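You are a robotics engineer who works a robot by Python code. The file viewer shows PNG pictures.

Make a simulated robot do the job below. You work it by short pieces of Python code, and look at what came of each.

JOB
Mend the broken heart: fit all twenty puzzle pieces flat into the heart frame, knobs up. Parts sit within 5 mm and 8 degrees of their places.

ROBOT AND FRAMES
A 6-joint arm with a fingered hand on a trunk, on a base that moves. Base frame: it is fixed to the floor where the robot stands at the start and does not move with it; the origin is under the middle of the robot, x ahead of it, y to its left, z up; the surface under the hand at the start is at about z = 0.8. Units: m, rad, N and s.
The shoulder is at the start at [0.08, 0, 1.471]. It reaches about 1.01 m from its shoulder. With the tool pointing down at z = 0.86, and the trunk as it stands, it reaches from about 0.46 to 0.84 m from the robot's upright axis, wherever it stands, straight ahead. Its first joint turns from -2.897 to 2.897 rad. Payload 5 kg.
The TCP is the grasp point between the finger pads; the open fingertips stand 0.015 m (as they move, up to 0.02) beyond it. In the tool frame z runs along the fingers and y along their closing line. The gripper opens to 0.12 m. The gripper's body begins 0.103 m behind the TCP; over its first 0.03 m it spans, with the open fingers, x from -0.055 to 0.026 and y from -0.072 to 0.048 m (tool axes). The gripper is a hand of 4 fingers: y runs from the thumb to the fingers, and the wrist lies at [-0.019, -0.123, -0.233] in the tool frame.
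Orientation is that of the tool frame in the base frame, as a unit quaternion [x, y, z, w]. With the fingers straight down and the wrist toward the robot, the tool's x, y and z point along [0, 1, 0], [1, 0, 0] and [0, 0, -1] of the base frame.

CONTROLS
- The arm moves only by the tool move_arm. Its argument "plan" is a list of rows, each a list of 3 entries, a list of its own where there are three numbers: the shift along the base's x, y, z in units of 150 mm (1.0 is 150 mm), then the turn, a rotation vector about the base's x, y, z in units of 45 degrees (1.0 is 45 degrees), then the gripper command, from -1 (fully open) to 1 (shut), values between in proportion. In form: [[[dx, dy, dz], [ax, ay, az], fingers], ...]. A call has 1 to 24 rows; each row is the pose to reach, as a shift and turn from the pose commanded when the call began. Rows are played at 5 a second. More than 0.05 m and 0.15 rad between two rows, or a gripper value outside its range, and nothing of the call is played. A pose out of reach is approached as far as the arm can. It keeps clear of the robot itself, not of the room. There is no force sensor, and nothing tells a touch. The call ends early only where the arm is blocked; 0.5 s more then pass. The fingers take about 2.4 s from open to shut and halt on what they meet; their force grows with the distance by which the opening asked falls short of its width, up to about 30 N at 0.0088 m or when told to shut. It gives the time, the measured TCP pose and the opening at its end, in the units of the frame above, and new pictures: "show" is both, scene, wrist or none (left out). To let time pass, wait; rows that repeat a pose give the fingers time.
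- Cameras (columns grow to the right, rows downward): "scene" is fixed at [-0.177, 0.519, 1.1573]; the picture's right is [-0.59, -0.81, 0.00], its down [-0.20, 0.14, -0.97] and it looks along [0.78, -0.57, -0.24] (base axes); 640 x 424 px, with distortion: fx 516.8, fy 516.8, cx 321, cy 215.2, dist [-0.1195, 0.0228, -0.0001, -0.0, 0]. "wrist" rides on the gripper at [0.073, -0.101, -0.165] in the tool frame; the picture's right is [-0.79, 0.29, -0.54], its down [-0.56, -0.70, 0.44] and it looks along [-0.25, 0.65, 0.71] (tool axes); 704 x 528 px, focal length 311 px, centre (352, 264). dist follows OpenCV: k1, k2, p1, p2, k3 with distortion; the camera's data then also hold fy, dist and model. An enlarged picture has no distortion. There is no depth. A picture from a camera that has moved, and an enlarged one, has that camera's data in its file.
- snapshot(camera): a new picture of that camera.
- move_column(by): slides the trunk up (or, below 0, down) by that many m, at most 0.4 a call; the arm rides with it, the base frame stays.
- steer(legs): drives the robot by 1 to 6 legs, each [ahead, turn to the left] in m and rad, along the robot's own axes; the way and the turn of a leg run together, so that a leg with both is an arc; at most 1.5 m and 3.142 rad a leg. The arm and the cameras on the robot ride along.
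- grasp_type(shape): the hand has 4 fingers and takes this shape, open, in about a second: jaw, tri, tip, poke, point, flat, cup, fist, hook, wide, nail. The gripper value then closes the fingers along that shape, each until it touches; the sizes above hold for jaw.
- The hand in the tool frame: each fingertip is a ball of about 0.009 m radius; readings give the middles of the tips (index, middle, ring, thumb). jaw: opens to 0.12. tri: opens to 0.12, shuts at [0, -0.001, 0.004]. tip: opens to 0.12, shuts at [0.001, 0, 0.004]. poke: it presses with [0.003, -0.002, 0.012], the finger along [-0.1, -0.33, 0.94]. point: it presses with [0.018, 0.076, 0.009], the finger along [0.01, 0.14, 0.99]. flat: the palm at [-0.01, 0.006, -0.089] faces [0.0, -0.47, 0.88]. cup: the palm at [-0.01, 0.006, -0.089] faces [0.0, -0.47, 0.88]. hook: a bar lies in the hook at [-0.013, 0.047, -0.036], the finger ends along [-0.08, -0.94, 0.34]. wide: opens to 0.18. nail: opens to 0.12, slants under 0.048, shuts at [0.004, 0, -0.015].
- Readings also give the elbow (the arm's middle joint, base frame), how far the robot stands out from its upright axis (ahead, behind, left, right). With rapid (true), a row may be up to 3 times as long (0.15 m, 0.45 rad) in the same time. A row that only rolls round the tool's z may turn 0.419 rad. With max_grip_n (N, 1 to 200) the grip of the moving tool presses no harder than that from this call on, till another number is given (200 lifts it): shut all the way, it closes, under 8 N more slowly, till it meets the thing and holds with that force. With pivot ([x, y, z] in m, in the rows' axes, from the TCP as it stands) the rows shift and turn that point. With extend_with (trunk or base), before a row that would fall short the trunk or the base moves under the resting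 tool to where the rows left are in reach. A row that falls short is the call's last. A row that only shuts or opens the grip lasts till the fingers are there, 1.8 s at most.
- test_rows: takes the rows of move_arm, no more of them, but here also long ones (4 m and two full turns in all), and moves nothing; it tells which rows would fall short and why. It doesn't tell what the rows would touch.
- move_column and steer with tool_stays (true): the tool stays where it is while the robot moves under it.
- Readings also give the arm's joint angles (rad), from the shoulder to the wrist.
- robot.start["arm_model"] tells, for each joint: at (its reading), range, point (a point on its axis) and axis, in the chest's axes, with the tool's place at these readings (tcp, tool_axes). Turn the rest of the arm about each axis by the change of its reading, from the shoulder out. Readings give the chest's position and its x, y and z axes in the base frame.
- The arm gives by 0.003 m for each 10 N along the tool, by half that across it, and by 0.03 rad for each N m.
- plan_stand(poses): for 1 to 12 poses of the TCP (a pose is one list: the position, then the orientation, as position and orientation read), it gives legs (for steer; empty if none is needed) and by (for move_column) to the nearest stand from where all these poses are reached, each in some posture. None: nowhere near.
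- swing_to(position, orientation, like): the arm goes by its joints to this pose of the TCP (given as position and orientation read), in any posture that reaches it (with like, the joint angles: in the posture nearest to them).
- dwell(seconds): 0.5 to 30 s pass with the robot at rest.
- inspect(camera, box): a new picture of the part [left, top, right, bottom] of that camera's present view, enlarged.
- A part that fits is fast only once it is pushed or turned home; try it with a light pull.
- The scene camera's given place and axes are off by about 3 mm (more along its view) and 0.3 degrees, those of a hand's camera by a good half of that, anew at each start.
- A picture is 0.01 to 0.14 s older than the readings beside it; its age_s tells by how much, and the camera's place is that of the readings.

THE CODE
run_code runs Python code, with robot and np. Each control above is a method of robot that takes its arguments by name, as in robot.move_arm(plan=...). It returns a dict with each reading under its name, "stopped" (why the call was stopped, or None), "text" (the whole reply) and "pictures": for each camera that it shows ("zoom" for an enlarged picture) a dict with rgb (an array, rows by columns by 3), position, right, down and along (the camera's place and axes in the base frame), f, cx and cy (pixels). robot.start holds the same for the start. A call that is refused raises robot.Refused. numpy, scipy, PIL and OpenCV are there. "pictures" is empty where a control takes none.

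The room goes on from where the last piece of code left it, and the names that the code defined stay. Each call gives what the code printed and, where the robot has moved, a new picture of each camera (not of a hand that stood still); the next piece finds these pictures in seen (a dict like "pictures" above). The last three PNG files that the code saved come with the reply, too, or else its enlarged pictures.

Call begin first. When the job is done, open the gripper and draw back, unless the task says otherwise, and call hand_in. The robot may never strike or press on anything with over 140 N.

Request:
begin()

```text
The code runs in /workdir/runs/start0.
clock: 0.0
position: [0.5272, -0.2792, 1.0714]
orientation: [0.707, 0.707, 0.0, 0.0]
width: 0.1194
shape: jaw
fingertips: [[0.0084, 0.0688, 0.004], [-0.0142, 0.0694, 0.0056], [-0.0356, 0.0686, 0.0003], [0.0003, -0.069, 0.0022]]
joint angles: [0.745, 0.328, 0.0, 2.007, 0.433, -1.805, -0.529]
elbow: [0.2042, -0.1155, 1.097]
trunk travel left (down, up): [-0.75, 0.09]
robot x, y, heading: [0.0024, -0.0028, -0.001]
stands out: [0.618, 0.296, 0.338, 0.352]
chest position: [0.0001, -0.0009, 1.4713]
chest axes: [[1.0, 0.0, -0.0001], [0.0, 1.0, 0.0001], [0.0001, -0.0001, 1.0]]
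at 0 s; pictures: scene, wrist
```

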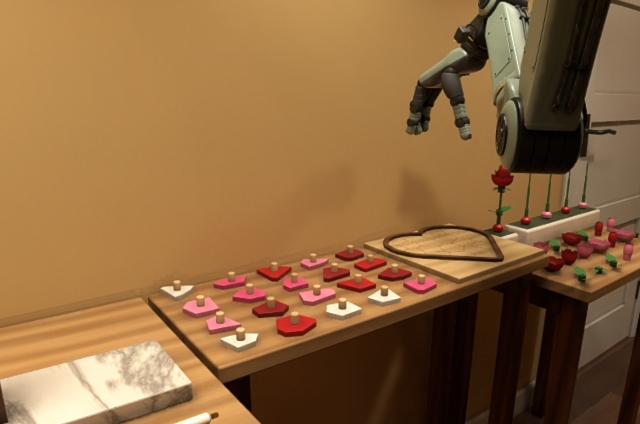

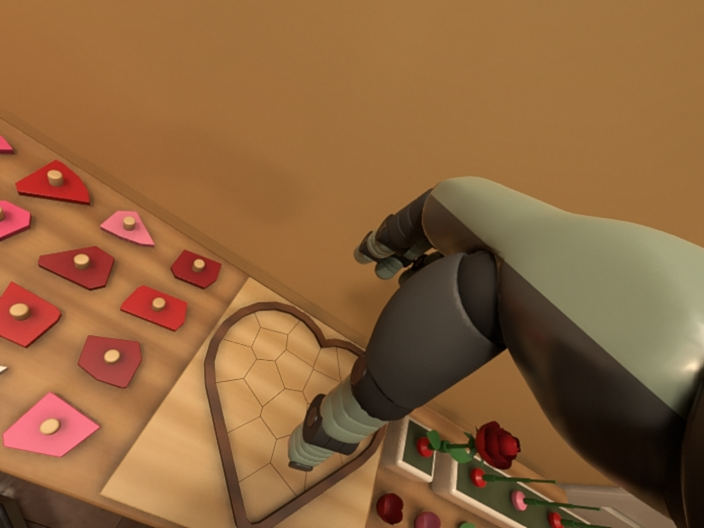

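```python
s=robot.start
for k,v in s.items():
    if k!='pictures': print(k,':',v)
for c,p in s['pictures'].items():
    print(c,{k:(v if k!='rgb' else v.shape) for k,v in p.items()})
r=robot.inspect(camera='scene',box=[140,220,450,370])
r=robot.inspect(camera='scene',box=[350,190,560,300])
r=robot.inspect(camera='wrist',box=[170,280,420,528])
print({k:(v if k!='rgb' else v.shape) for k,v in r['pictures']['zoom'].items()})
```

```text
stopped : None
text : clock: 0.0
position: [0.5272, -0.2792, 1.0714]
orientation: [0.707, 0.707, 0.0, 0.0]
width: 0.1194
shape: jaw
fingertips: [[0.0084, 0.0688, 0.004], [-0.0142, 0.0694, 0.0056], [-0.0356, 0.0686, 0.0003], [0.0003, -0.069, 0.0022]]
joint angles: [0.745, 0.328, 0.0, 2.007, 0.433, -1.805, -0.529]
elbow: [0.2042, -0.1155, 1.097]
trunk travel left (down, up): [-0.75, 0.09]
robot x, y, heading: [0.0024, -0.0028, -0.001]
stands out: [0.618, 0.296, 0.338, 0.352]
chest position: [0.0001, -0.0009, 1.4713]
chest axes: [[1.0, 0.0, -0.0001], [0.0, 1.0, 0.0001], [0.0001, -0.0001, 1.0]]
clock : 0.0
position : [0.5272, -0.2792, 1.0714]
orientation : [0.707, 0.707, 0.0, 0.0]
width : 0.1194
shape : jaw
fingertips : [[0.0084, 0.0688, 0.004], [-0.0142, 0.0694, 0.0056], [-0.0356, 0.0686, 0.0003], [0.0003, -0.069, 0.0022]]
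joint angles : [0.745, 0.328, 0.0, 2.007, 0.433, -1.805, -0.529]
elbow : [0.2042, -0.1155, 1.097]
trunk travel left (down, up) : [-0.75, 0.09]
robot x, y, heading : [0.0024, -0.0028, -0.001]
stands out : [0.618, 0.296, 0.338, 0.352]
chest position : [0.0001, -0.0009, 1.4713]
chest axes : [[1.0, 0.0, -0.0001], [0.0, 1.0, 0.0001], [0.0001, -0.0001, 1.0]]
arm_model : {'at': [0.74543, 0.32742, 0.0, 2.00643, 0.43284, -1.80537, -0.52831], 'range': [[-2.86234, 2.86234], [-1.15192, 2.16421], [0.0, 0.0], [0.03491, 2.56563], [-2.86234, 2.86234], [-2.00713, 2.00713], [-3.00197, 3.00197]], 'point': [[0.0799, 0.0002, 0.1051], [0.0799, 0.0001, 0.0001], [0.1088, -0.0265, -0.1156], [0.2031, -0.1136, -0.3729], [0.2805, -0.185, -0.3257], [0.4032, -0.2983, -0.166], [0.4453, -0.2983, -0.2219]], 'axis': [[0.0001, -0.0001, -1.0], [-0.6783, -0.7348, 0.0], [0.0, 0.0, 0.0], [-0.6783, -0.7348, 0.0], [0.5309, -0.4901, 0.6913], [-0.4027, -0.8637, -0.3031], [0.6018, -0.0003, -0.7987]], 'slides': [False, False, False, False, False, False, False], 'tcp': [0.5261, -0.279, -0.399], 'tool_axes': [[0.0002, 1.0, -0.0002], [1.0, -0.0002, -0.0001], [-0.0001, -0.0002, -1.0]]}
scene {'position': array([-0.177 ,  0.519 ,  1.1573]), 'right': array([-0.5908, -0.8068,  0.    ]), 'down': array([-0.197 ,  0.1442, -0.9697]), 'along': array([ 0.7824, -0.573 , -0.2441]), 'f': 516.8, 'cx': 321.0, 'cy': 215.2, 'fy': 516.8, 'dist': array([-1.195e-01,  2.280e-02, -1.000e-04, -0.000e+00,  0.000e+00]), 'model': 'radial', 'age_s': 0.047, 'rgb': (424, 640, 3)}
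wrist {'position': array([ 0.427 , -0.2052,  1.2363]), 'right': array([ 0.2875, -0.7894,  0.5423]), 'down': array([-0.7009, -0.5593, -0.4426]), 'along': array([ 0.6528, -0.2528, -0.7142]), 'f': 311.3, 'cx': 352.0, 'cy': 264.0, 'age_s': 0.032, 'rgb': (528, 704, 3)}
{'position': array([ 0.427 , -0.2052,  1.2363]), 'right': array([ 0.2875, -0.7894,  0.5423]), 'down': array([-0.7009, -0.5593, -0.4426]), 'along': array([ 0.6528, -0.2528, -0.7142]), 'f': 662.8, 'cx': 473.4, 'cy': -34.1, 'age_s': 0.032, 'rgb': (528, 704, 3)}
at 0 s; pictures: 002_zoom.png, 003_zoom.png, 004_zoom.png
```

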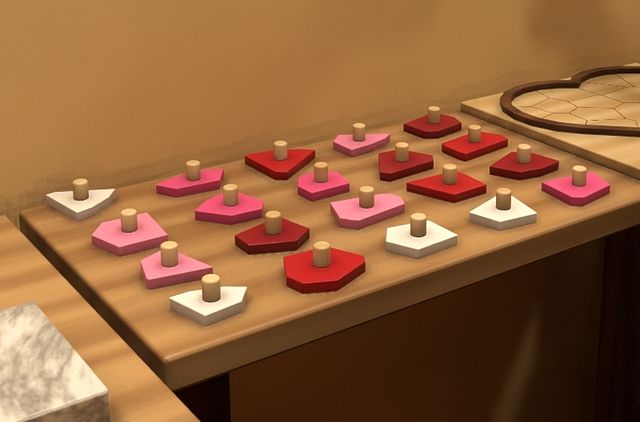

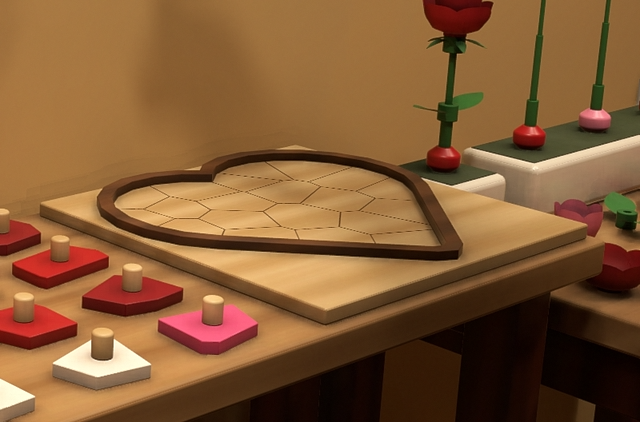

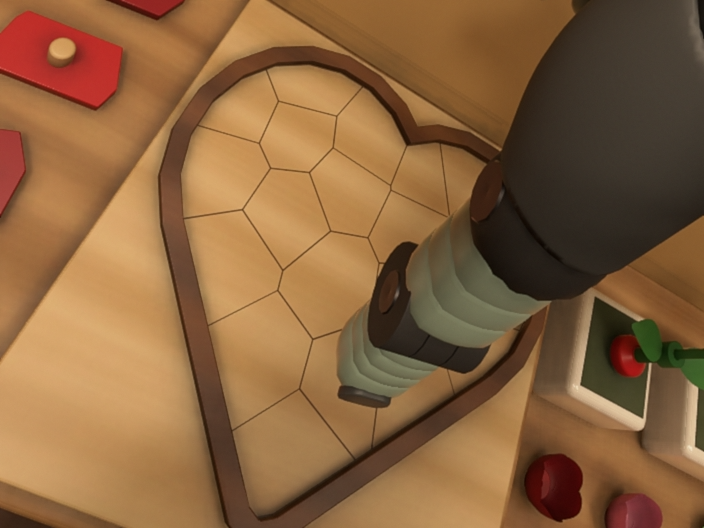

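```python
import cv2, time, pickle, os
from PIL import Image
from scipy.spatial.transform import Rotation as Rot
np.set_printoptions(precision=4,suppress=True,linewidth=160)
def camR(p): return np.array([p['right'],p['down'],p['along']],float)
def proj(p,X):
    X=np.asarray(X,float); sh=X.shape[:-1]
    Y=(X.reshape(-1,3)-np.asarray(p['position']))@camR(p).T
    z=np.maximum(Y[:,2],1e-6); x=Y[:,0]/z; y=Y[:,1]/z
    if 'dist' in p and p.get('dist') is not None:
        k1,k2,p1,p2,k3=p['dist']; r2=x*x+y*y; g=1+k1*r2+k2*r2**2+k3*r2**3
        x,y=x*g+2*p1*x*y+p2*(r2+2*x*x), y*g+p1*(r2+2*y*y)+2*p2*x*y
    return np.stack([p['f']*x+p['cx'],p.get('fy',p['f'])*y+p['cy']],-1).reshape(sh+(2,))
def ray(p,uv):
    uv=np.asarray(uv,float).reshape(-1,2)
    if 'dist' in p and p.get('dist') is not None:
        K=np.array([[p['f'],0,p['cx']],[0,p.get('fy',p['f']),p['cy']],[0,0,1]])
        n=cv2.undistortPoints(uv.reshape(-1,1,2),K,np.array(p['dist'],float)).reshape(-1,2)
    else: n=(uv-[p['cx'],p['cy']])/p['f']
    d=np.c_[n,np.ones(len(n))]@camR(p)
    return d/np.linalg.norm(d,axis=1,keepdims=True)
def onz(p,uv,z):
    d=ray(p,uv); o=np.asarray(p['position'])
    return o+d*((z-o[2])/d[:,2])[:,None]
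def tri(obs):
    A=np.zeros((3,3));b=np.zeros(3)
    for p,uv in obs:
        d=ray(p,uv)[0];M=np.eye(3)-np.outer(d,d);A+=M;b+=M@np.asarray(p['position'])
    X=np.linalg.solve(A,b)
    return X,[np.round(proj(p,X)-uv,2) for p,uv in obs]
# ortho: image up = +x, image left = +y
def ortho(p,x0,x1,y0,y1,z,res=0.0005,interp=cv2.INTER_CUBIC):
    xs=x1-(np.arange(int(round((x1-x0)/res)))+.5)*res; ys=y1-(np.arange(int(round((y1-y0)/res)))+.5)*res
    Yg,Xg=np.meshgrid(ys,xs)
    uv=proj(p,np.stack([Xg,Yg,np.full_like(Xg,z)],-1)).astype(np.float32)
    return cv2.remap(np.ascontiguousarray(p['rgb']),uv[...,0],uv[...,1],interp)
def save(name,im): Image.fromarray(np.ascontiguousarray(im)).save(name)
S0=s['pictures']['scene'];W0=s['pictures']['wrist']
print(tri([(S0,[420,279]),(W0,[50,426])]))
print(tri([(S0,[349,248]),(W0,[199,263])]))
print(tri([(S0,[456,281]),(W0,[101,493])]))
print(tri([(S0,[363,242]),(W0,[248,277])]))
print(onz(S0,[[148,297],[221,372],[548,256]],0.8))
print(onz(S0,[[177,283],[240,330],[420,277],[349,248]],0.825))
print(tri([(S0,[503,170]),(W0,[505,445])]))
save('o1.png',ortho(W0,0.35,0.85,-0.6,0.2,0.8,0.001))
save('o2.png',ortho(S0,0.35,0.85,-0.6,0.4,0.8,0.001))
print(os.listdir('.'))
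```

```text
(array([ 0.4274, -0.1437,  0.8167]), [array([-1.53, -0.31]), array([-0.02,  3.29])])
(array([ 0.641 , -0.1499,  0.8213]), [array([-1.66, -0.94]), array([0.18, 3.01])])
(array([ 0.3985, -0.214 ,  0.8046]), [array([-0.55, -0.05]), array([0.04, 1.24])])
(array([ 0.6667, -0.2127,  0.8163]), [array([-1.19, -0.61]), array([0.14, 2.03])])
[[ 0.6728  0.2733  0.8   ]
 [ 0.3743  0.2756  0.8   ]
 [ 0.3775 -0.505   0.8   ]]
[[ 0.6455  0.228   0.825 ]
 [ 0.4219  0.2215  0.825 ]
 [ 0.4169 -0.136   0.825 ]
 [ 0.6251 -0.1415  0.825 ]]
(array([ 0.5796, -0.5976,  0.9535]), [array([-1.79,  0.56]), array([2.55, 3.62])])
['now.json', '.link', '.new', '.mark', '.shown', 'o1.png', 'printed.txt', 'o2.png', 'pics']
at 0 s; pictures: o1.png, o2.png
```

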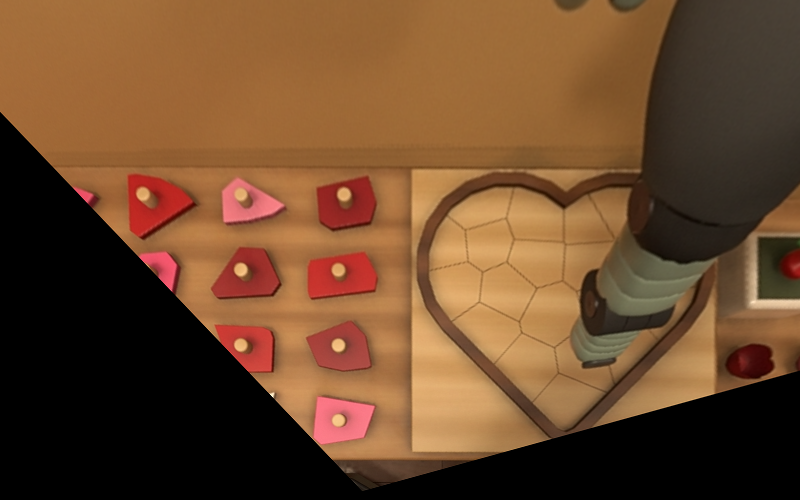

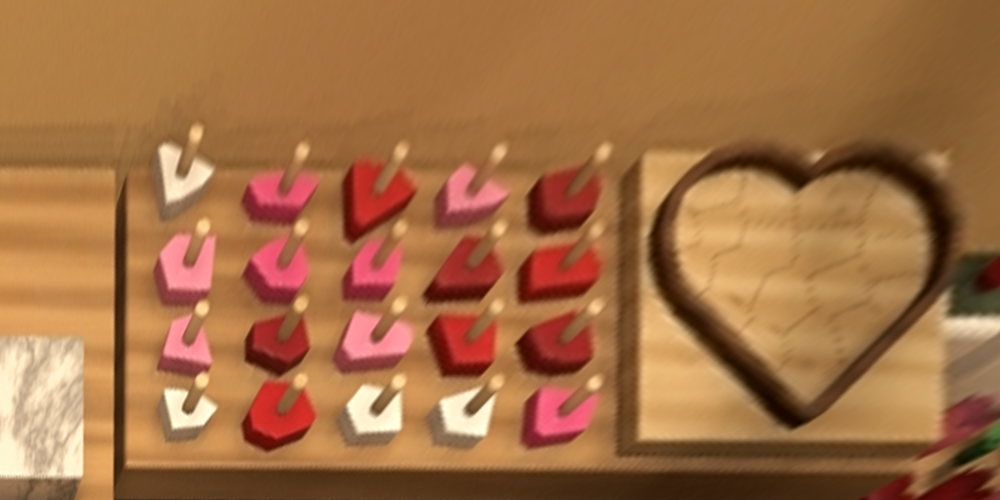

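```python
print(open('now.json').read()[:600])
am=s['arm_model']
AT=np.array(am['at']);RNG=np.array(am['range']);PT=np.array(am['point']);AX=np.array(am['axis'])
TCP0=np.array(am['tcp']);RT0=np.array(am['tool_axes']).T
def fk(q,chest=np.array([0,0,1.4713])):
    R=np.eye(3);t=np.zeros(3);pts=[];axs=[]
    for i in range(7):
        pts.append(R@PT[i]+t+chest);axs.append(R@AX[i])
        if i==2: continue
        a=AX[i]/np.linalg.norm(AX[i]);Ri=Rot.from_rotvec(a*(q[i]-AT[i])).as_matrix()
        t=t+R@(PT[i]-Ri@PT[i]);R=R@Ri
    return R@TCP0+t+chest,R@RT0,np.array(pts),np.array(axs)
def ik(p,Rt,q0,chest=np.array([0,0,1.4713]),it=60):
    q=np.array(q0,float)
    for k in range(it):
        P,R,pts,axs=fk(q,chest)
        e=np.r_[p-P,0.3*Rot.from_matrix(Rt@R.T).as_rotvec()]
        if np.linalg.norm(e)<1e-4: break
        J=np.array([np.r_[np.cross(axs[i],P-pts[i]),0.3*axs[i]] for i in range(7)]).T
        dq=J.T@np.linalg.solve(J@J.T+1e-4*np.eye(6),e)
        dq*=min(1,0.3/max(np.abs(dq).max(),1e-9))
        q=np.clip(q+dq,RNG[:,0],RNG[:,1])
    return q,np.linalg.norm(e)
RD=np.array([[0,1,0],[1,0,0],[0,0,-1.]])
def Ry(deg): return Rot.from_euler('z',deg,degrees=True).as_matrix()@RD
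print(fk(AT))
def yawrange(p,cz=1.4713,cx=0,cy=0):
    ch=np.array([cx,cy,cz]);out={}
    for sg in (1,-1):
        q,e=ik(np.array([0.55,p[1],0.9]),Ry(0),AT,ch)
        for y in range(0,sg*181,sg*15):
            q,e=ik(np.array(p),Ry(y),q,ch)
            out[y]=e<1e-3
    return ''.join(('#' if out[y] else '.')+('|' if y==0 else '') for y in sorted(out))
for cz in (1.56,1.47,1.37,1.27):
    print('chest',cz)
    for p in [(0.425,0.22,.82),(0.425,0.0,.82),(0.425,-0.14,.82),(0.5,0,.82),(0.65,0.22,.82),(0.65,-0.14,.82),(0.45,-0.36,.83),(0.62,-0.28,.83),(0.62,-0.47,.83)]:
        print(p,yawrange(p,cz))
```

```text
{"scene": "pics/001_scene", "wrist": "pics/001_wrist"}
(array([ 0.5261, -0.279 ,  1.0723]), array([[ 0.0002,  1.    , -0.0001],
       [ 1.    , -0.0002, -0.0002],
       [-0.0002, -0.0001, -1.    ]]), array([[ 0.0799,  0.0002,  1.5764],
       [ 0.0799,  0.0001,  1.4714],
       [ 0.1088, -0.0265,  1.3557],
       [ 0.2031, -0.1136,  1.0984],
       [ 0.2805, -0.185 ,  1.1456],
       [ 0.4032, -0.2983,  1.3053],
       [ 0.4453, -0.2983,  1.2494]]), array([[ 0.0001, -0.0001, -1.    ],
       [-0.6783, -0.7348,  0.    ],
       [ 0.    ,  0.    ,  0.    ],
       [-0.6783, -0.7348,  0.    ],
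       [ 0.5309, -0.4901,  0.6913],
       [-0.4027, -0.8637, -0.3031],
       [ 0.6018, -0.0003, -0.7987]]))
chest 1.56
(0.425, 0.22, 0.82) ....#########|############
(0.425, 0.0, 0.82) .############|###########.
(0.425, -0.14, 0.82) #############|##########..
(0.5, 0, 0.82) .############|###########.
(0.65, 0.22, 0.82) .........####|####........
(0.65, -0.14, 0.82) ......#######|###.........
(0.45, -0.36, 0.83) ..###########|###.........
(0.62, -0.28, 0.83) ......#######|#...........
(0.62, -0.47, 0.83) .............|............
chest 1.47
(0.425, 0.22, 0.82) .......######|##########..
(0.425, 0.0, 0.82) .....########|#######.....
(0.425, -0.14, 0.82) ....#########|######......
(0.5, 0, 0.82) .....########|########....
(0.65, 0.22, 0.82) .......######|######......
(0.65, -0.14, 0.82) ....#########|#####.......
(0.45, -0.36, 0.83) #############|######......
(0.62, -0.28, 0.83) ....#########|###.........
(0.62, -0.47, 0.83) ......######.|............
chest 1.37
(0.425, 0.22, 0.82) .........####|########....
(0.425, 0.0, 0.82) .......######|#####.......
(0.425, -0.14, 0.82) .....########|####........
(0.5, 0, 0.82) .......######|######......
(0.65, 0.22, 0.82) .....########|########....
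(0.65, -0.14, 0.82) ..###########|#######.....
(0.45, -0.36, 0.83) ...##########|####........
(0.62, -0.28, 0.83) ..###########|#####.......
(0.62, -0.47, 0.83) ....#########|#...........
chest 1.27
(0.425, 0.22, 0.82) ..........###|######......
(0.425, 0.0, 0.82) .........####|###.........
(0.425, -0.14, 0.82) .......######|##..........
(0.5, 0, 0.82) ........#####|####........
(0.65, 0.22, 0.82) ........#####|#########...
(0.65, -0.14, 0.82) ......#######|#####.......
(0.45, -0.36, 0.83) .....########|##..........
(0.62, -0.28, 0.83) .....########|#####.......
(0.62, -0.47, 0.83) ...##########|##..........
at 0 s; pictures: none, as the robot has not moved
```

```python
class St: pass
C=St(); C.p=TCP0+np.array([0,0,1.4713]); C.p=np.array(s['position']); C.R=RD.copy(); C.g=-1; C.last=s
def meas(r=None):
    r=r or C.last
    return np.array(r['position']),Rot.from_quat(r['orientation']).as_matrix()
def rows_to(wps,g=None,step=0.04,astep=0.13):
    rows=[];p0,R0=C.p,C.R;pp,Rp=p0,R0;gp=C.g
    for w in wps:
        p,R=np.array(w[0],float),w[1]; gg=w[2] if len(w)>2 and w[2] is not None else gp
        st=w[3] if len(w)>3 else step
        rv=Rot.from_matrix(R@Rp.T).as_rotvec()
        n=max(1,int(np.ceil(np.linalg.norm(p-pp)/st-1e-6)),int(np.ceil(np.linalg.norm(rv)/astep)))
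        for i in range(1,n+1):
            rows.append((pp+(p-pp)*i/n,Rot.from_rotvec(rv*i/n).as_matrix()@Rp,gp+(gg-gp)*i/n))
        pp,Rp,gp=p,R,gg
    return rows
def enc(rows):
    return [[list(map(float,(p-C.p)/0.15)),list(map(float,Rot.from_matrix(R@C.R.T).as_rotvec()/(np.pi/4))),float(np.clip(g,-1,1))] for p,R,g in rows]
def play(rows,**kw):
    while rows:
        ch,rows=rows[:24],rows[24:]
        r=robot.move_arm(plan=enc(ch),**kw); C.last=r
        C.p,C.R,C.g=ch[-1]
        P,R=meas(r)
        if r['stopped'] or np.linalg.norm(P-C.p)>0.01 or Rot.from_matrix(R@C.R.T).magnitude()>0.06:
            print('STOP/OFF',r['text']); C.p,C.R=P,R
            raise RuntimeError('move fell short')
    return r
def go(p=None,R=None,g=None,step=0.04,astep=0.13,**kw):
    return play(rows_to([(C.p if p is None else p,C.R if R is None else R,g)],step=step,astep=astep),**kw)
def test(wps):
    return robot.test_rows(plan=enc([(np.array(p),R,C.g) for p,R in wps]))['text']
def shape(n):
    r=robot.grasp_type(shape=n);C.last=r;C.g=-1;return r
def zoom(cam,box): return robot.inspect(camera=cam,box=[float(b) for b in box])['pictures']['zoom']
ims=[]
for sh in ('tip','tri'):
    r=shape(sh);print(sh,r['width'],r['fingertips'])
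    for g in (0,0.5,0.75,1):
        r=go(g=g);print(g,r['width'],r['fingertips'],r['clock'])
        if g==0.75:
            ims.append(np.hstack([zoom('scene',[380,40,520,160])['rgb'],zoom('wrist',[250,150,550,450])['rgb'][:424]]))
print(r['text'])
save('a.png',ims[0]);save('b.png',ims[1])
```

```text
tip 0.116 [[0.0002, 0.0639, 0.005], [-0.0121, -0.003, -0.0501], [-0.0334, -0.0086, -0.0624], [0.0002, -0.0701, 0.0023]]
0 0.0581 [[0.0, 0.0398, 0.0051], [-0.0112, -0.0045, -0.0558], [-0.0329, -0.0099, -0.0647], [0.0002, -0.0387, 0.0024]] 2.6
0.5 0.0294 [[0.0009, 0.0236, 0.0042], [-0.0117, -0.0045, -0.0563], [-0.0329, -0.0082, -0.0651], [0.0006, -0.024, 0.003]] 4.1
0.75 0.0118 [[0.002, 0.0157, 0.0053], [-0.0117, -0.0042, -0.0547], [-0.0332, -0.0077, -0.0658], [0.0002, -0.017, 0.0038]] 5.8
Traceback (most recent call last):
  File "code4", line 43, in <module>
    ims.append(np.hstack([zoom('scene',[380,40,520,160])['rgb'],zoom('wrist',[250,150,550,450])['rgb'][:424]]))
               ~~~~~~~~~^^^^^^^^^^^^^^^^^^^^^^^^^^^^^^^^^^^^^^^^^^^^^^^^^^^^^^^^^^^^^^^^^^^^^^^^^^^^^^^^^^^^^^
ValueError: all the input array dimensions except for the concatenation axis must match exactly, but along dimension 0, the array at index 0 has size 422 and the array at index 1 has size 424
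at 6 s; pictures: scene, wrist, 009_zoom.png, 010_zoom.png
```

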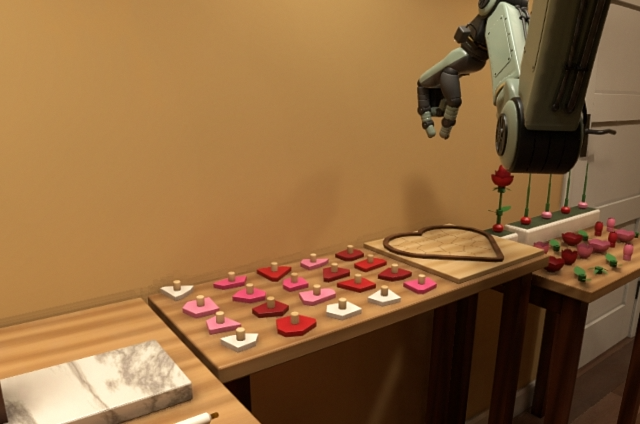

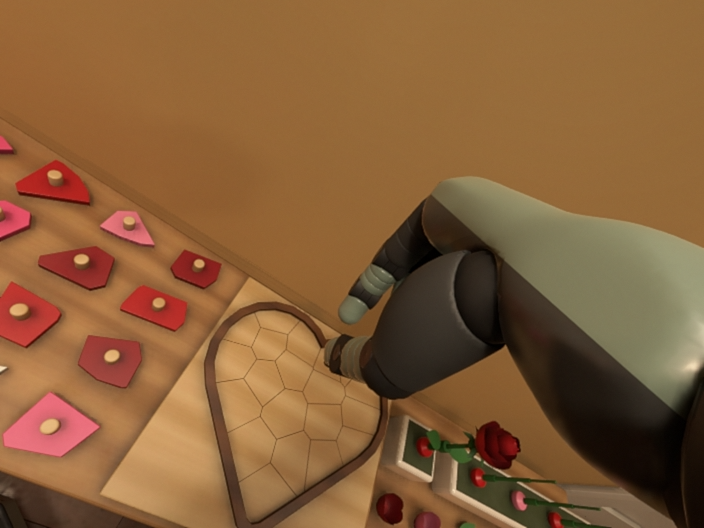

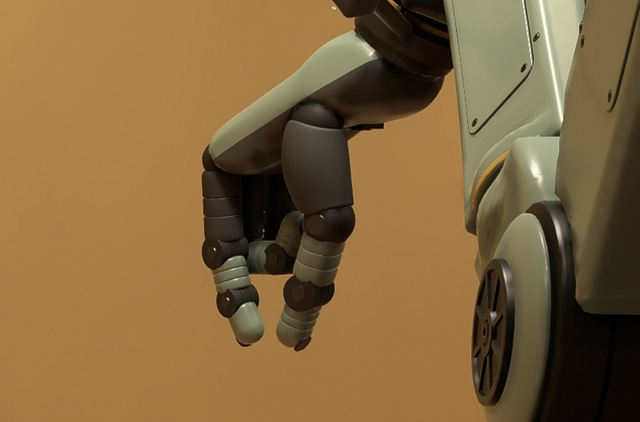

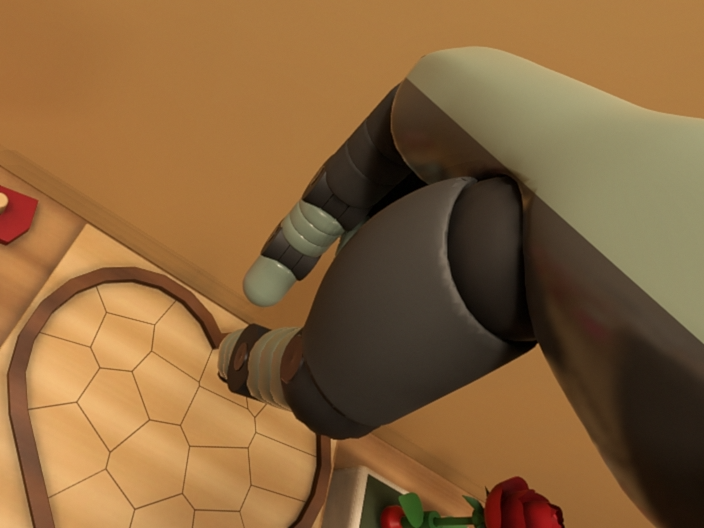

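```python
def fixp(p):
    q=dict(p); q['cx']=p['cx']-0.5; q['cy']=p['cy']-0.5
    for k in ('position','right','down','along'): q[k]=np.array(p[k],float)
    return q
def mosaic(box=(0,0,704,528),k=3,cam='wrist'):
    # stitched enlarged picture of the wrist view (pixel-index convention)
    W,H=704,528; tw,th=W/k,H/k
    l,t,r_,b=box; nx=int(np.ceil((r_-l)/tw-1e-6)); ny=int(np.ceil((b-t)/th-1e-6))
    l=min(max(l,0),W-nx*tw); t=min(max(t,0),H-ny*th)
    l=np.floor(l*k)/k; t=np.floor(t*k)/k
    im=np.zeros((ny*H,nx*W,3),np.uint8); base=None
    for j in range(ny):
        for i in range(nx):
            z=zoom(cam,[l+i*tw,t+j*th,min(l+(i+1)*tw,W),min(t+(j+1)*th,H)])
            if base is None: base=z
            ex=(base['cx']-i*W-z['cx'],base['cy']-j*H-z['cy'],z['f']-base['f'])
            if max(map(abs,ex))>0.25: print('tile off',i,j,ex)
            im[j*H:(j+1)*H,i*W:(i+1)*W]=z['rgb']
    p=fixp(base); p['rgb']=im; p['tcp'],p['Rt']=meas()
    return p
def tilt(yaw,tx=0,ty=0):
    # extra turns about the tool's own x and y (deg)
    return Ry(yaw)@Rot.from_rotvec(np.radians([tx,ty,0])).as_matrix()
CAMT=np.array([0.073,-0.101,-0.165])
def campose(c,R): return np.array(c)-R@CAMT
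R1=tilt(0,20,10)
print(R1, R1@np.array([-.25,.65,.71]))
p1=campose([0.47,-0.33,1.10],R1);print(p1)
print(test([(p1,R1)]))
```

```text
[[ 0.0301  0.9398 -0.3403]
 [ 0.985   0.0301  0.1701]
 [ 0.1701 -0.3403 -0.9248]] [ 0.3618 -0.1059 -0.9203]
[ 0.5066 -0.3708  0.9006]
every row is in reach
fingertips at the last pose, as now bent (base frame): [[0.519, -0.367, 0.891], [0.52, -0.392, 0.951], [0.52, -0.415, 0.959], [0.488, -0.37, 0.903]]
at 6 s; pictures: scene, wrist
```

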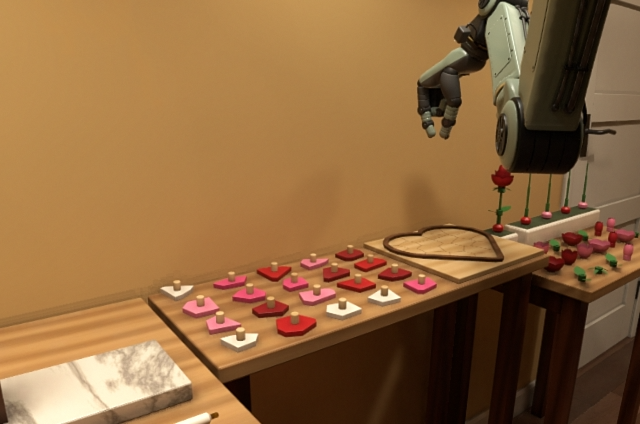

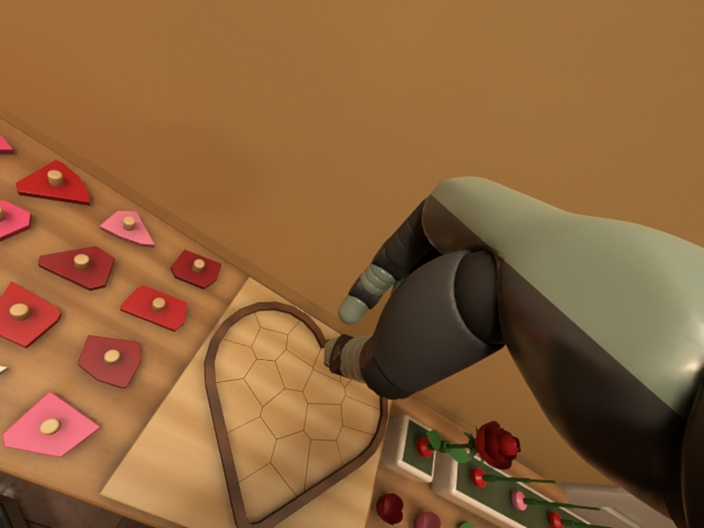

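```python
V=[]
R1=tilt(-15,20,0)
r=go([0.49,-0.44,1.0],R1)
print(r['text'])
t0=time.time();m=mosaic((0,0,469,528),3);V.append(m);print(time.time()-t0, robot.dwell(seconds=0.5)['clock'])
save('a.png',m['rgb'])
save('b.png',ortho(m,0.36,0.72,-0.54,-0.18,0.808,0.0004))
```

```text
clock: 7.9
position: [0.4876, -0.4396, 1.0015]
orientation: [0.781, 0.6, -0.105, -0.14]
width: 0.0117
shape: tip
fingertips: [[0.002, 0.0157, 0.0053], [-0.0122, -0.004, -0.0558], [-0.0332, -0.0077, -0.0658], [0.0005, -0.019, 0.0042]]
joint angles: [0.885, 0.588, 0.0, 1.421, 0.176, -1.766, -0.569]
elbow: [0.2417, -0.1982, 1.1542]
joints allow a turn about the tool's z of: [2.094, -1.047]
trunk travel left (down, up): [-0.75, 0.09]
robot x, y, heading: [0.0024, -0.0028, -0.001]
stands out: [0.571, 0.296, 0.338, 0.513]
chest position: [0.0001, -0.0009, 1.4713]
chest axes: [[1.0, 0.0, 0.0], [0.0, 1.0, 0.0001], [0.0, -0.0001, 1.0]]
7.847260475158691 8.4
at 8 s; pictures: scene, wrist, a.png, b.png
```

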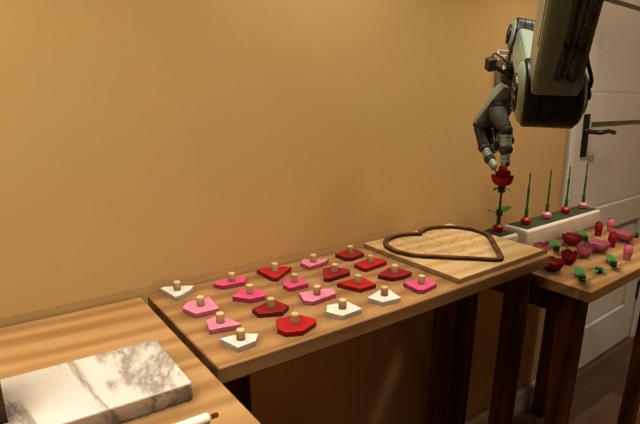

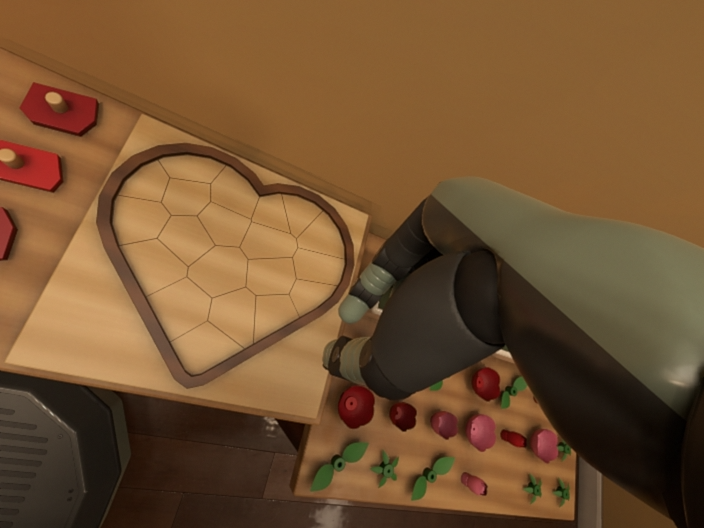

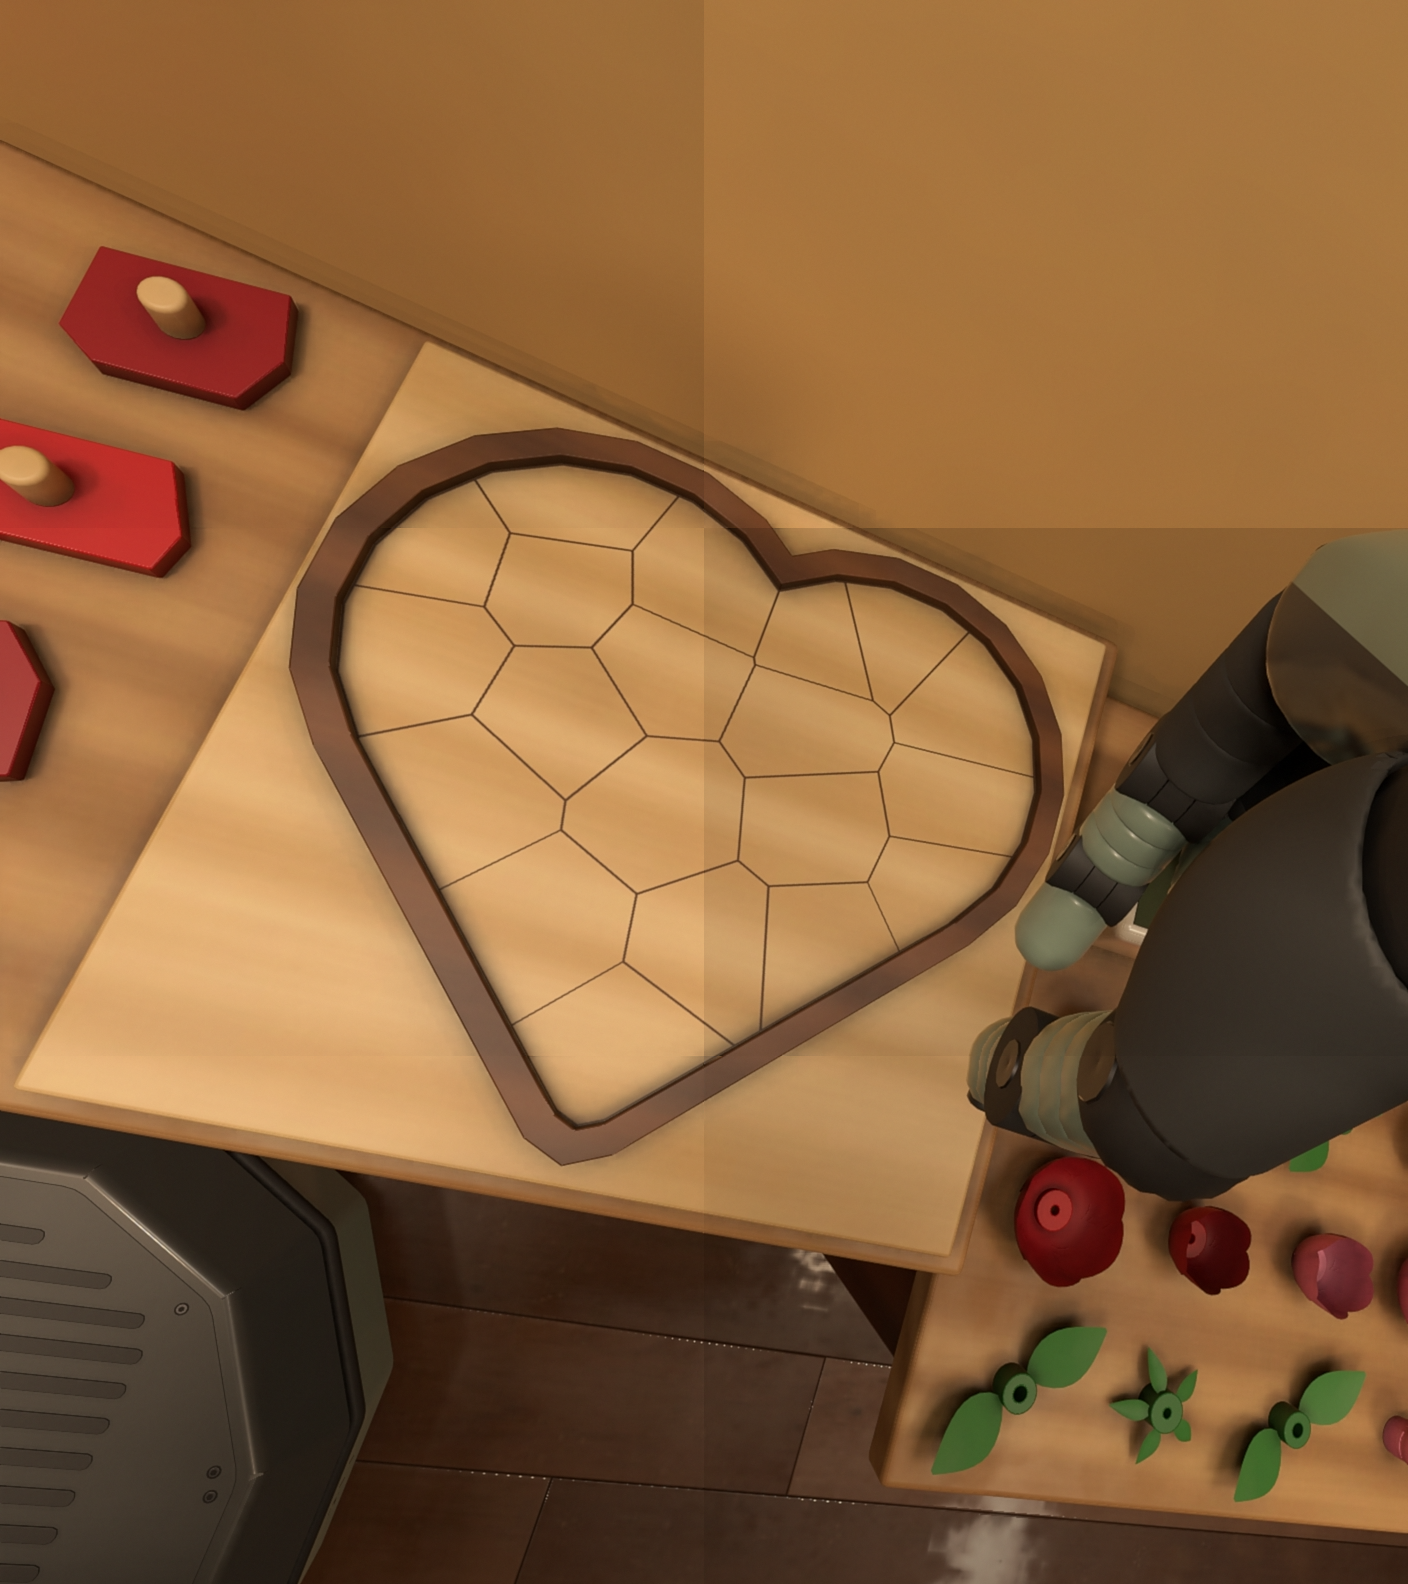

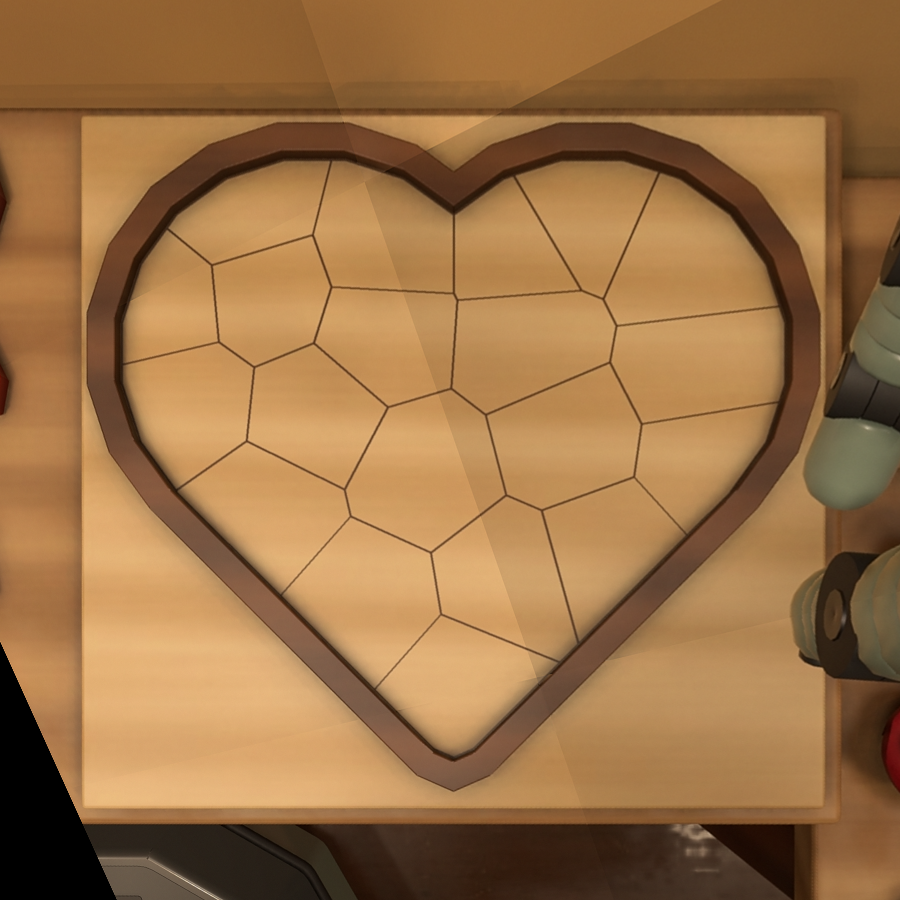

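```python
def boxof(X,mar=10):
    P,R=meas(); 
    p=dict(position=P+R@CAMT,f=311.3,cx=352,cy=264)
    p['right'],p['down'],p['along']=[R@a for a in CAMAX]
    uv=proj(p,np.array(X)); 
    return (max(0,uv[:,0].min()-mar),max(0,uv[:,1].min()-mar),min(704,uv[:,0].max()+mar),min(528,uv[:,1].max()+mar))
CAMAX=[RD.T@W0[k] for k in ('right','down','along')]
HB=np.array([[.40,-.36,.808],[.52,-.22,.808],[.6,-.21,.808],[.67,-.28,.808],[.67,-.44,.808],[.6,-.51,.808],[.52,-.5,.808]])
poses=[([0.52,-0.42,0.93],tilt(0,0,0)),([0.50,-0.36,0.92],tilt(-45,0,0)),([0.47,-0.30,0.95],tilt(-85,0,0)),([0.47,-0.36,0.93],tilt(-50,20,-10)),([0.53,-0.36,0.93],tilt(30,10,0)),([0.53,-0.30,0.90],tilt(0,0,0))]
for p,R in poses: print(test([(p,R)]).split('\n')[0])
```

```text
every row is in reach
every row is in reach
every row is in reach
every row is in reach
every row is in reach
every row is in reach
at 8 s; pictures: scene, wrist
```

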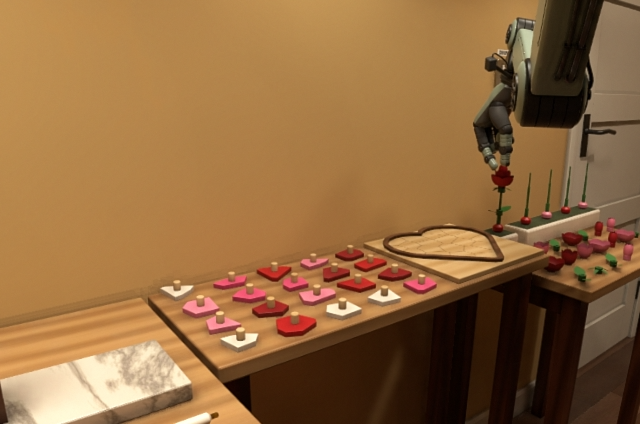

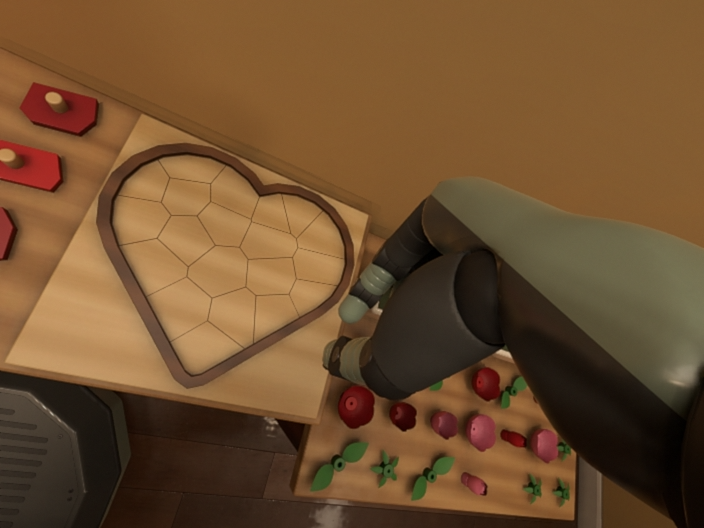

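```python
def blank(name='z.png'): save(name,np.zeros((8,8,3),np.uint8))
for p,R in poses:
    r=go(p,R); P,Rm=meas()
    print(r['clock'],(P-C.p)*1000,np.degrees(Rot.from_matrix(Rm@C.R.T).as_rotvec()),r['joint angles'],r['chest position'])
    m=mosaic((0,0,469,528),3);V.append(m)
ims=[ortho(m,0.36,0.72,-0.54,-0.18,0.808,0.0008) for m in V[1:]]
save('b.png',np.vstack([np.hstack(ims[:3]),np.hstack(ims[3:])]))
```

```text
10.2 [-1.1 -1.2  1.9] [-0.2431  0.081  -0.1621] [0.948, 0.421, 0.0, 1.408, 0.511, -1.433, -0.913] [-0.0, -0.001, 1.4713]
12.1 [-0.7  0.5 -1. ] [-0.1058 -0.0438  0.0282] [0.733, 0.138, 0.0, 1.777, -0.033, -1.269, 0.051] [-0.0, -0.001, 1.4713]
13.8 [-1.2  0.  -1.6] [-0.1145 -0.005  -0.2997] [0.459, 0.098, 0.0, 1.922, -0.545, -1.637, 0.887] [-0.0, -0.0007, 1.4713]
15.3 [-0.2  0.7  0.1] [0.0859 0.0543 0.0747] [0.689, 0.33, 0.0, 1.63, -0.208, -1.689, 0.073] [0.0001, 0.0005, 1.4707]
17.9 [0.4 1.3 1. ] [ 0.0776 -0.2286  0.2861] [0.819, 0.503, 0.0, 1.326, 0.466, -1.696, -1.257] [0.0001, 0.0008, 1.4707]
19.4 [-0.7  1.3  1.7] [-0.081  -0.081  -0.3242] [0.773, 0.199, 0.0, 1.648, 0.44, -1.368, -0.752] [0.0003, 0.0001, 1.4716]
at 19 s; pictures: scene, wrist, b.png
```

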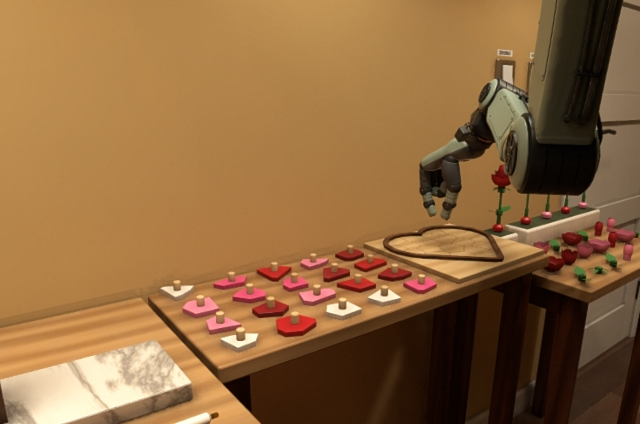

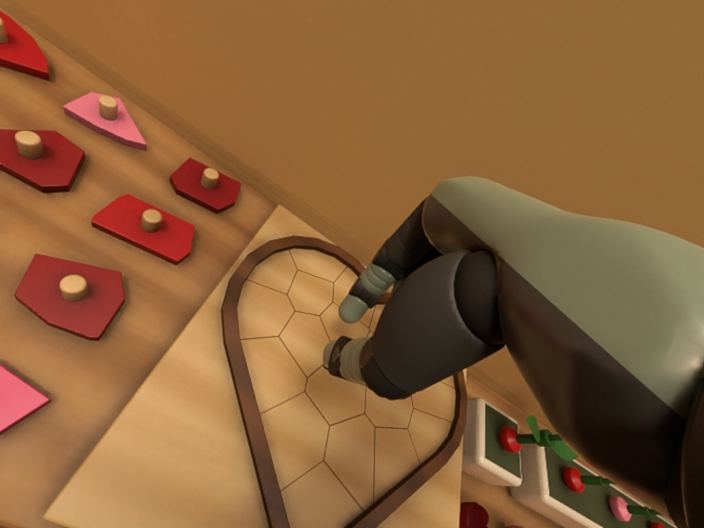

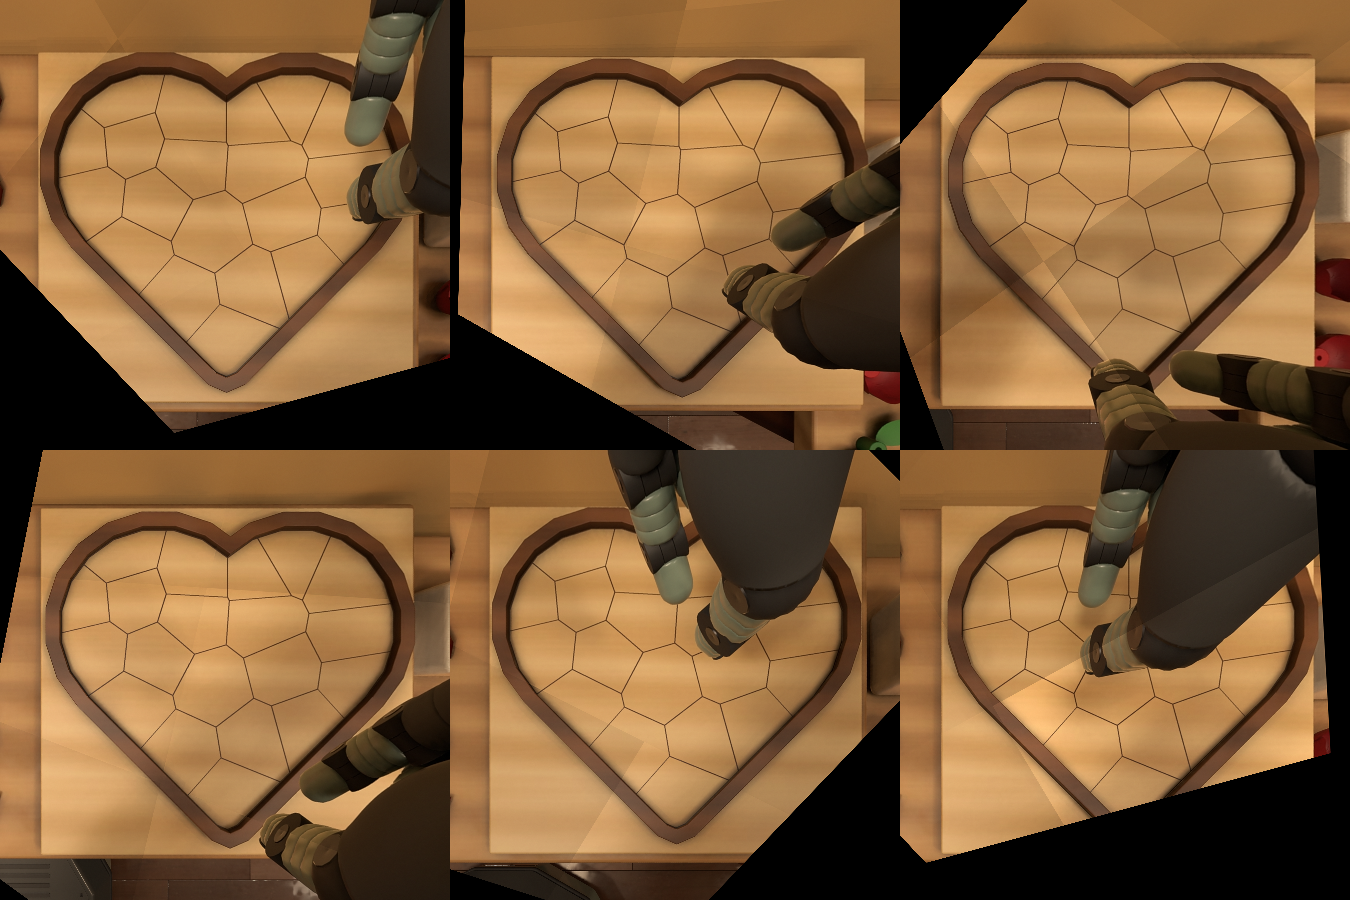

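```python
VP=[]
poses=[([0.50,-0.20,0.97],tilt(-15,20,0)),([0.50,-0.08,0.97],tilt(-15,20,0)),([0.50,0.04,0.97],tilt(-15,20,0)),([0.50,0.16,0.97],tilt(-15,20,0)),([0.46,0.20,0.97],tilt(-55,15,0)),([0.46,0.08,0.97],tilt(-55,15,0)),([0.46,-0.06,0.97],tilt(-55,15,0))]
for p,R in poses:
    t=test([(p,R)]).split('\n')[0]
    if 'every row' not in t: print('skip',p,t); continue
    r=go(p,R); P,Rm=meas()
    print(r['clock'],(P-C.p)*1000,np.degrees(Rot.from_matrix(Rm@C.R.T).as_rotvec()),r['joint angles'],r['chest position'])
    m=mosaic((0,0,469,528),3);VP.append(m)
ims=[ortho(m,0.37,0.71,-0.22,0.30,0.806,0.0008) for m in VP]
while len(ims)<8: ims.append(ims[0]*0)
save('a.png',np.vstack([np.hstack(ims[:2]),np.hstack(ims[2:4])]))
save('b.png',np.vstack([np.hstack(ims[4:6]),np.hstack(ims[6:8])]))
pickle.dump((V,VP),open('views.pkl','wb'))
```

```text
20.7 [-0.7 -1.6  1.4] [-0.2439 -0.2502 -0.2299] [0.504, 0.218, 0.0, 1.922, 0.07, -1.845, -0.211] [0.0004, -0.0003, 1.47]
21.8 [-1.  -1.7  5. ] [-0.1951 -0.0956 -0.068 ] [0.232, 0.124, 0.0, 2.061, -0.012, -1.887, 0.024] [-0.0001, -0.0005, 1.47]
22.9 [-1.4  0.   1.4] [-0.1056 -0.0269 -0.0801] [-0.084, 0.099, 0.0, 2.082, -0.108, -1.899, 0.297] [-0.0003, -0.0015, 1.4702]
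24.1 [-2.6  2.  -0.1] [-0.1264 -0.1852 -0.0838] [-0.384, 0.159, 0.0, 1.998, -0.192, -1.913, 0.559] [-0.0003, -0.0014, 1.4702]
skip [0.46, 0.2, 0.97] would fall short: row 1 (row 1: joint 5 at its end (1 is at the shoulder); short by 0.019 m and 0.244 rad; the last pose is in reach with the trunk moved by 0.05 m; with extend_with the robot looks for a place from which the rows are in reach)
skip [0.46, 0.08, 0.97] would fall short: row 1 (row 1: joint 5 at its end (1 is at the shoulder); short by 0.006 m and 0.052 rad; the last pose is in reach with the trunk moved by 0.05 m; with extend_with the robot looks for a place from which the rows are in reach)
25.9 [-2.5 -0.6 -0.2] [ 0.0529  0.0047 -0.1438] [0.075, -0.026, 0.0, 2.208, -0.312, -1.916, 0.74] [0.0013, -0.0003, 1.4718]
at 26 s; pictures: scene, wrist, a.png, b.png
```

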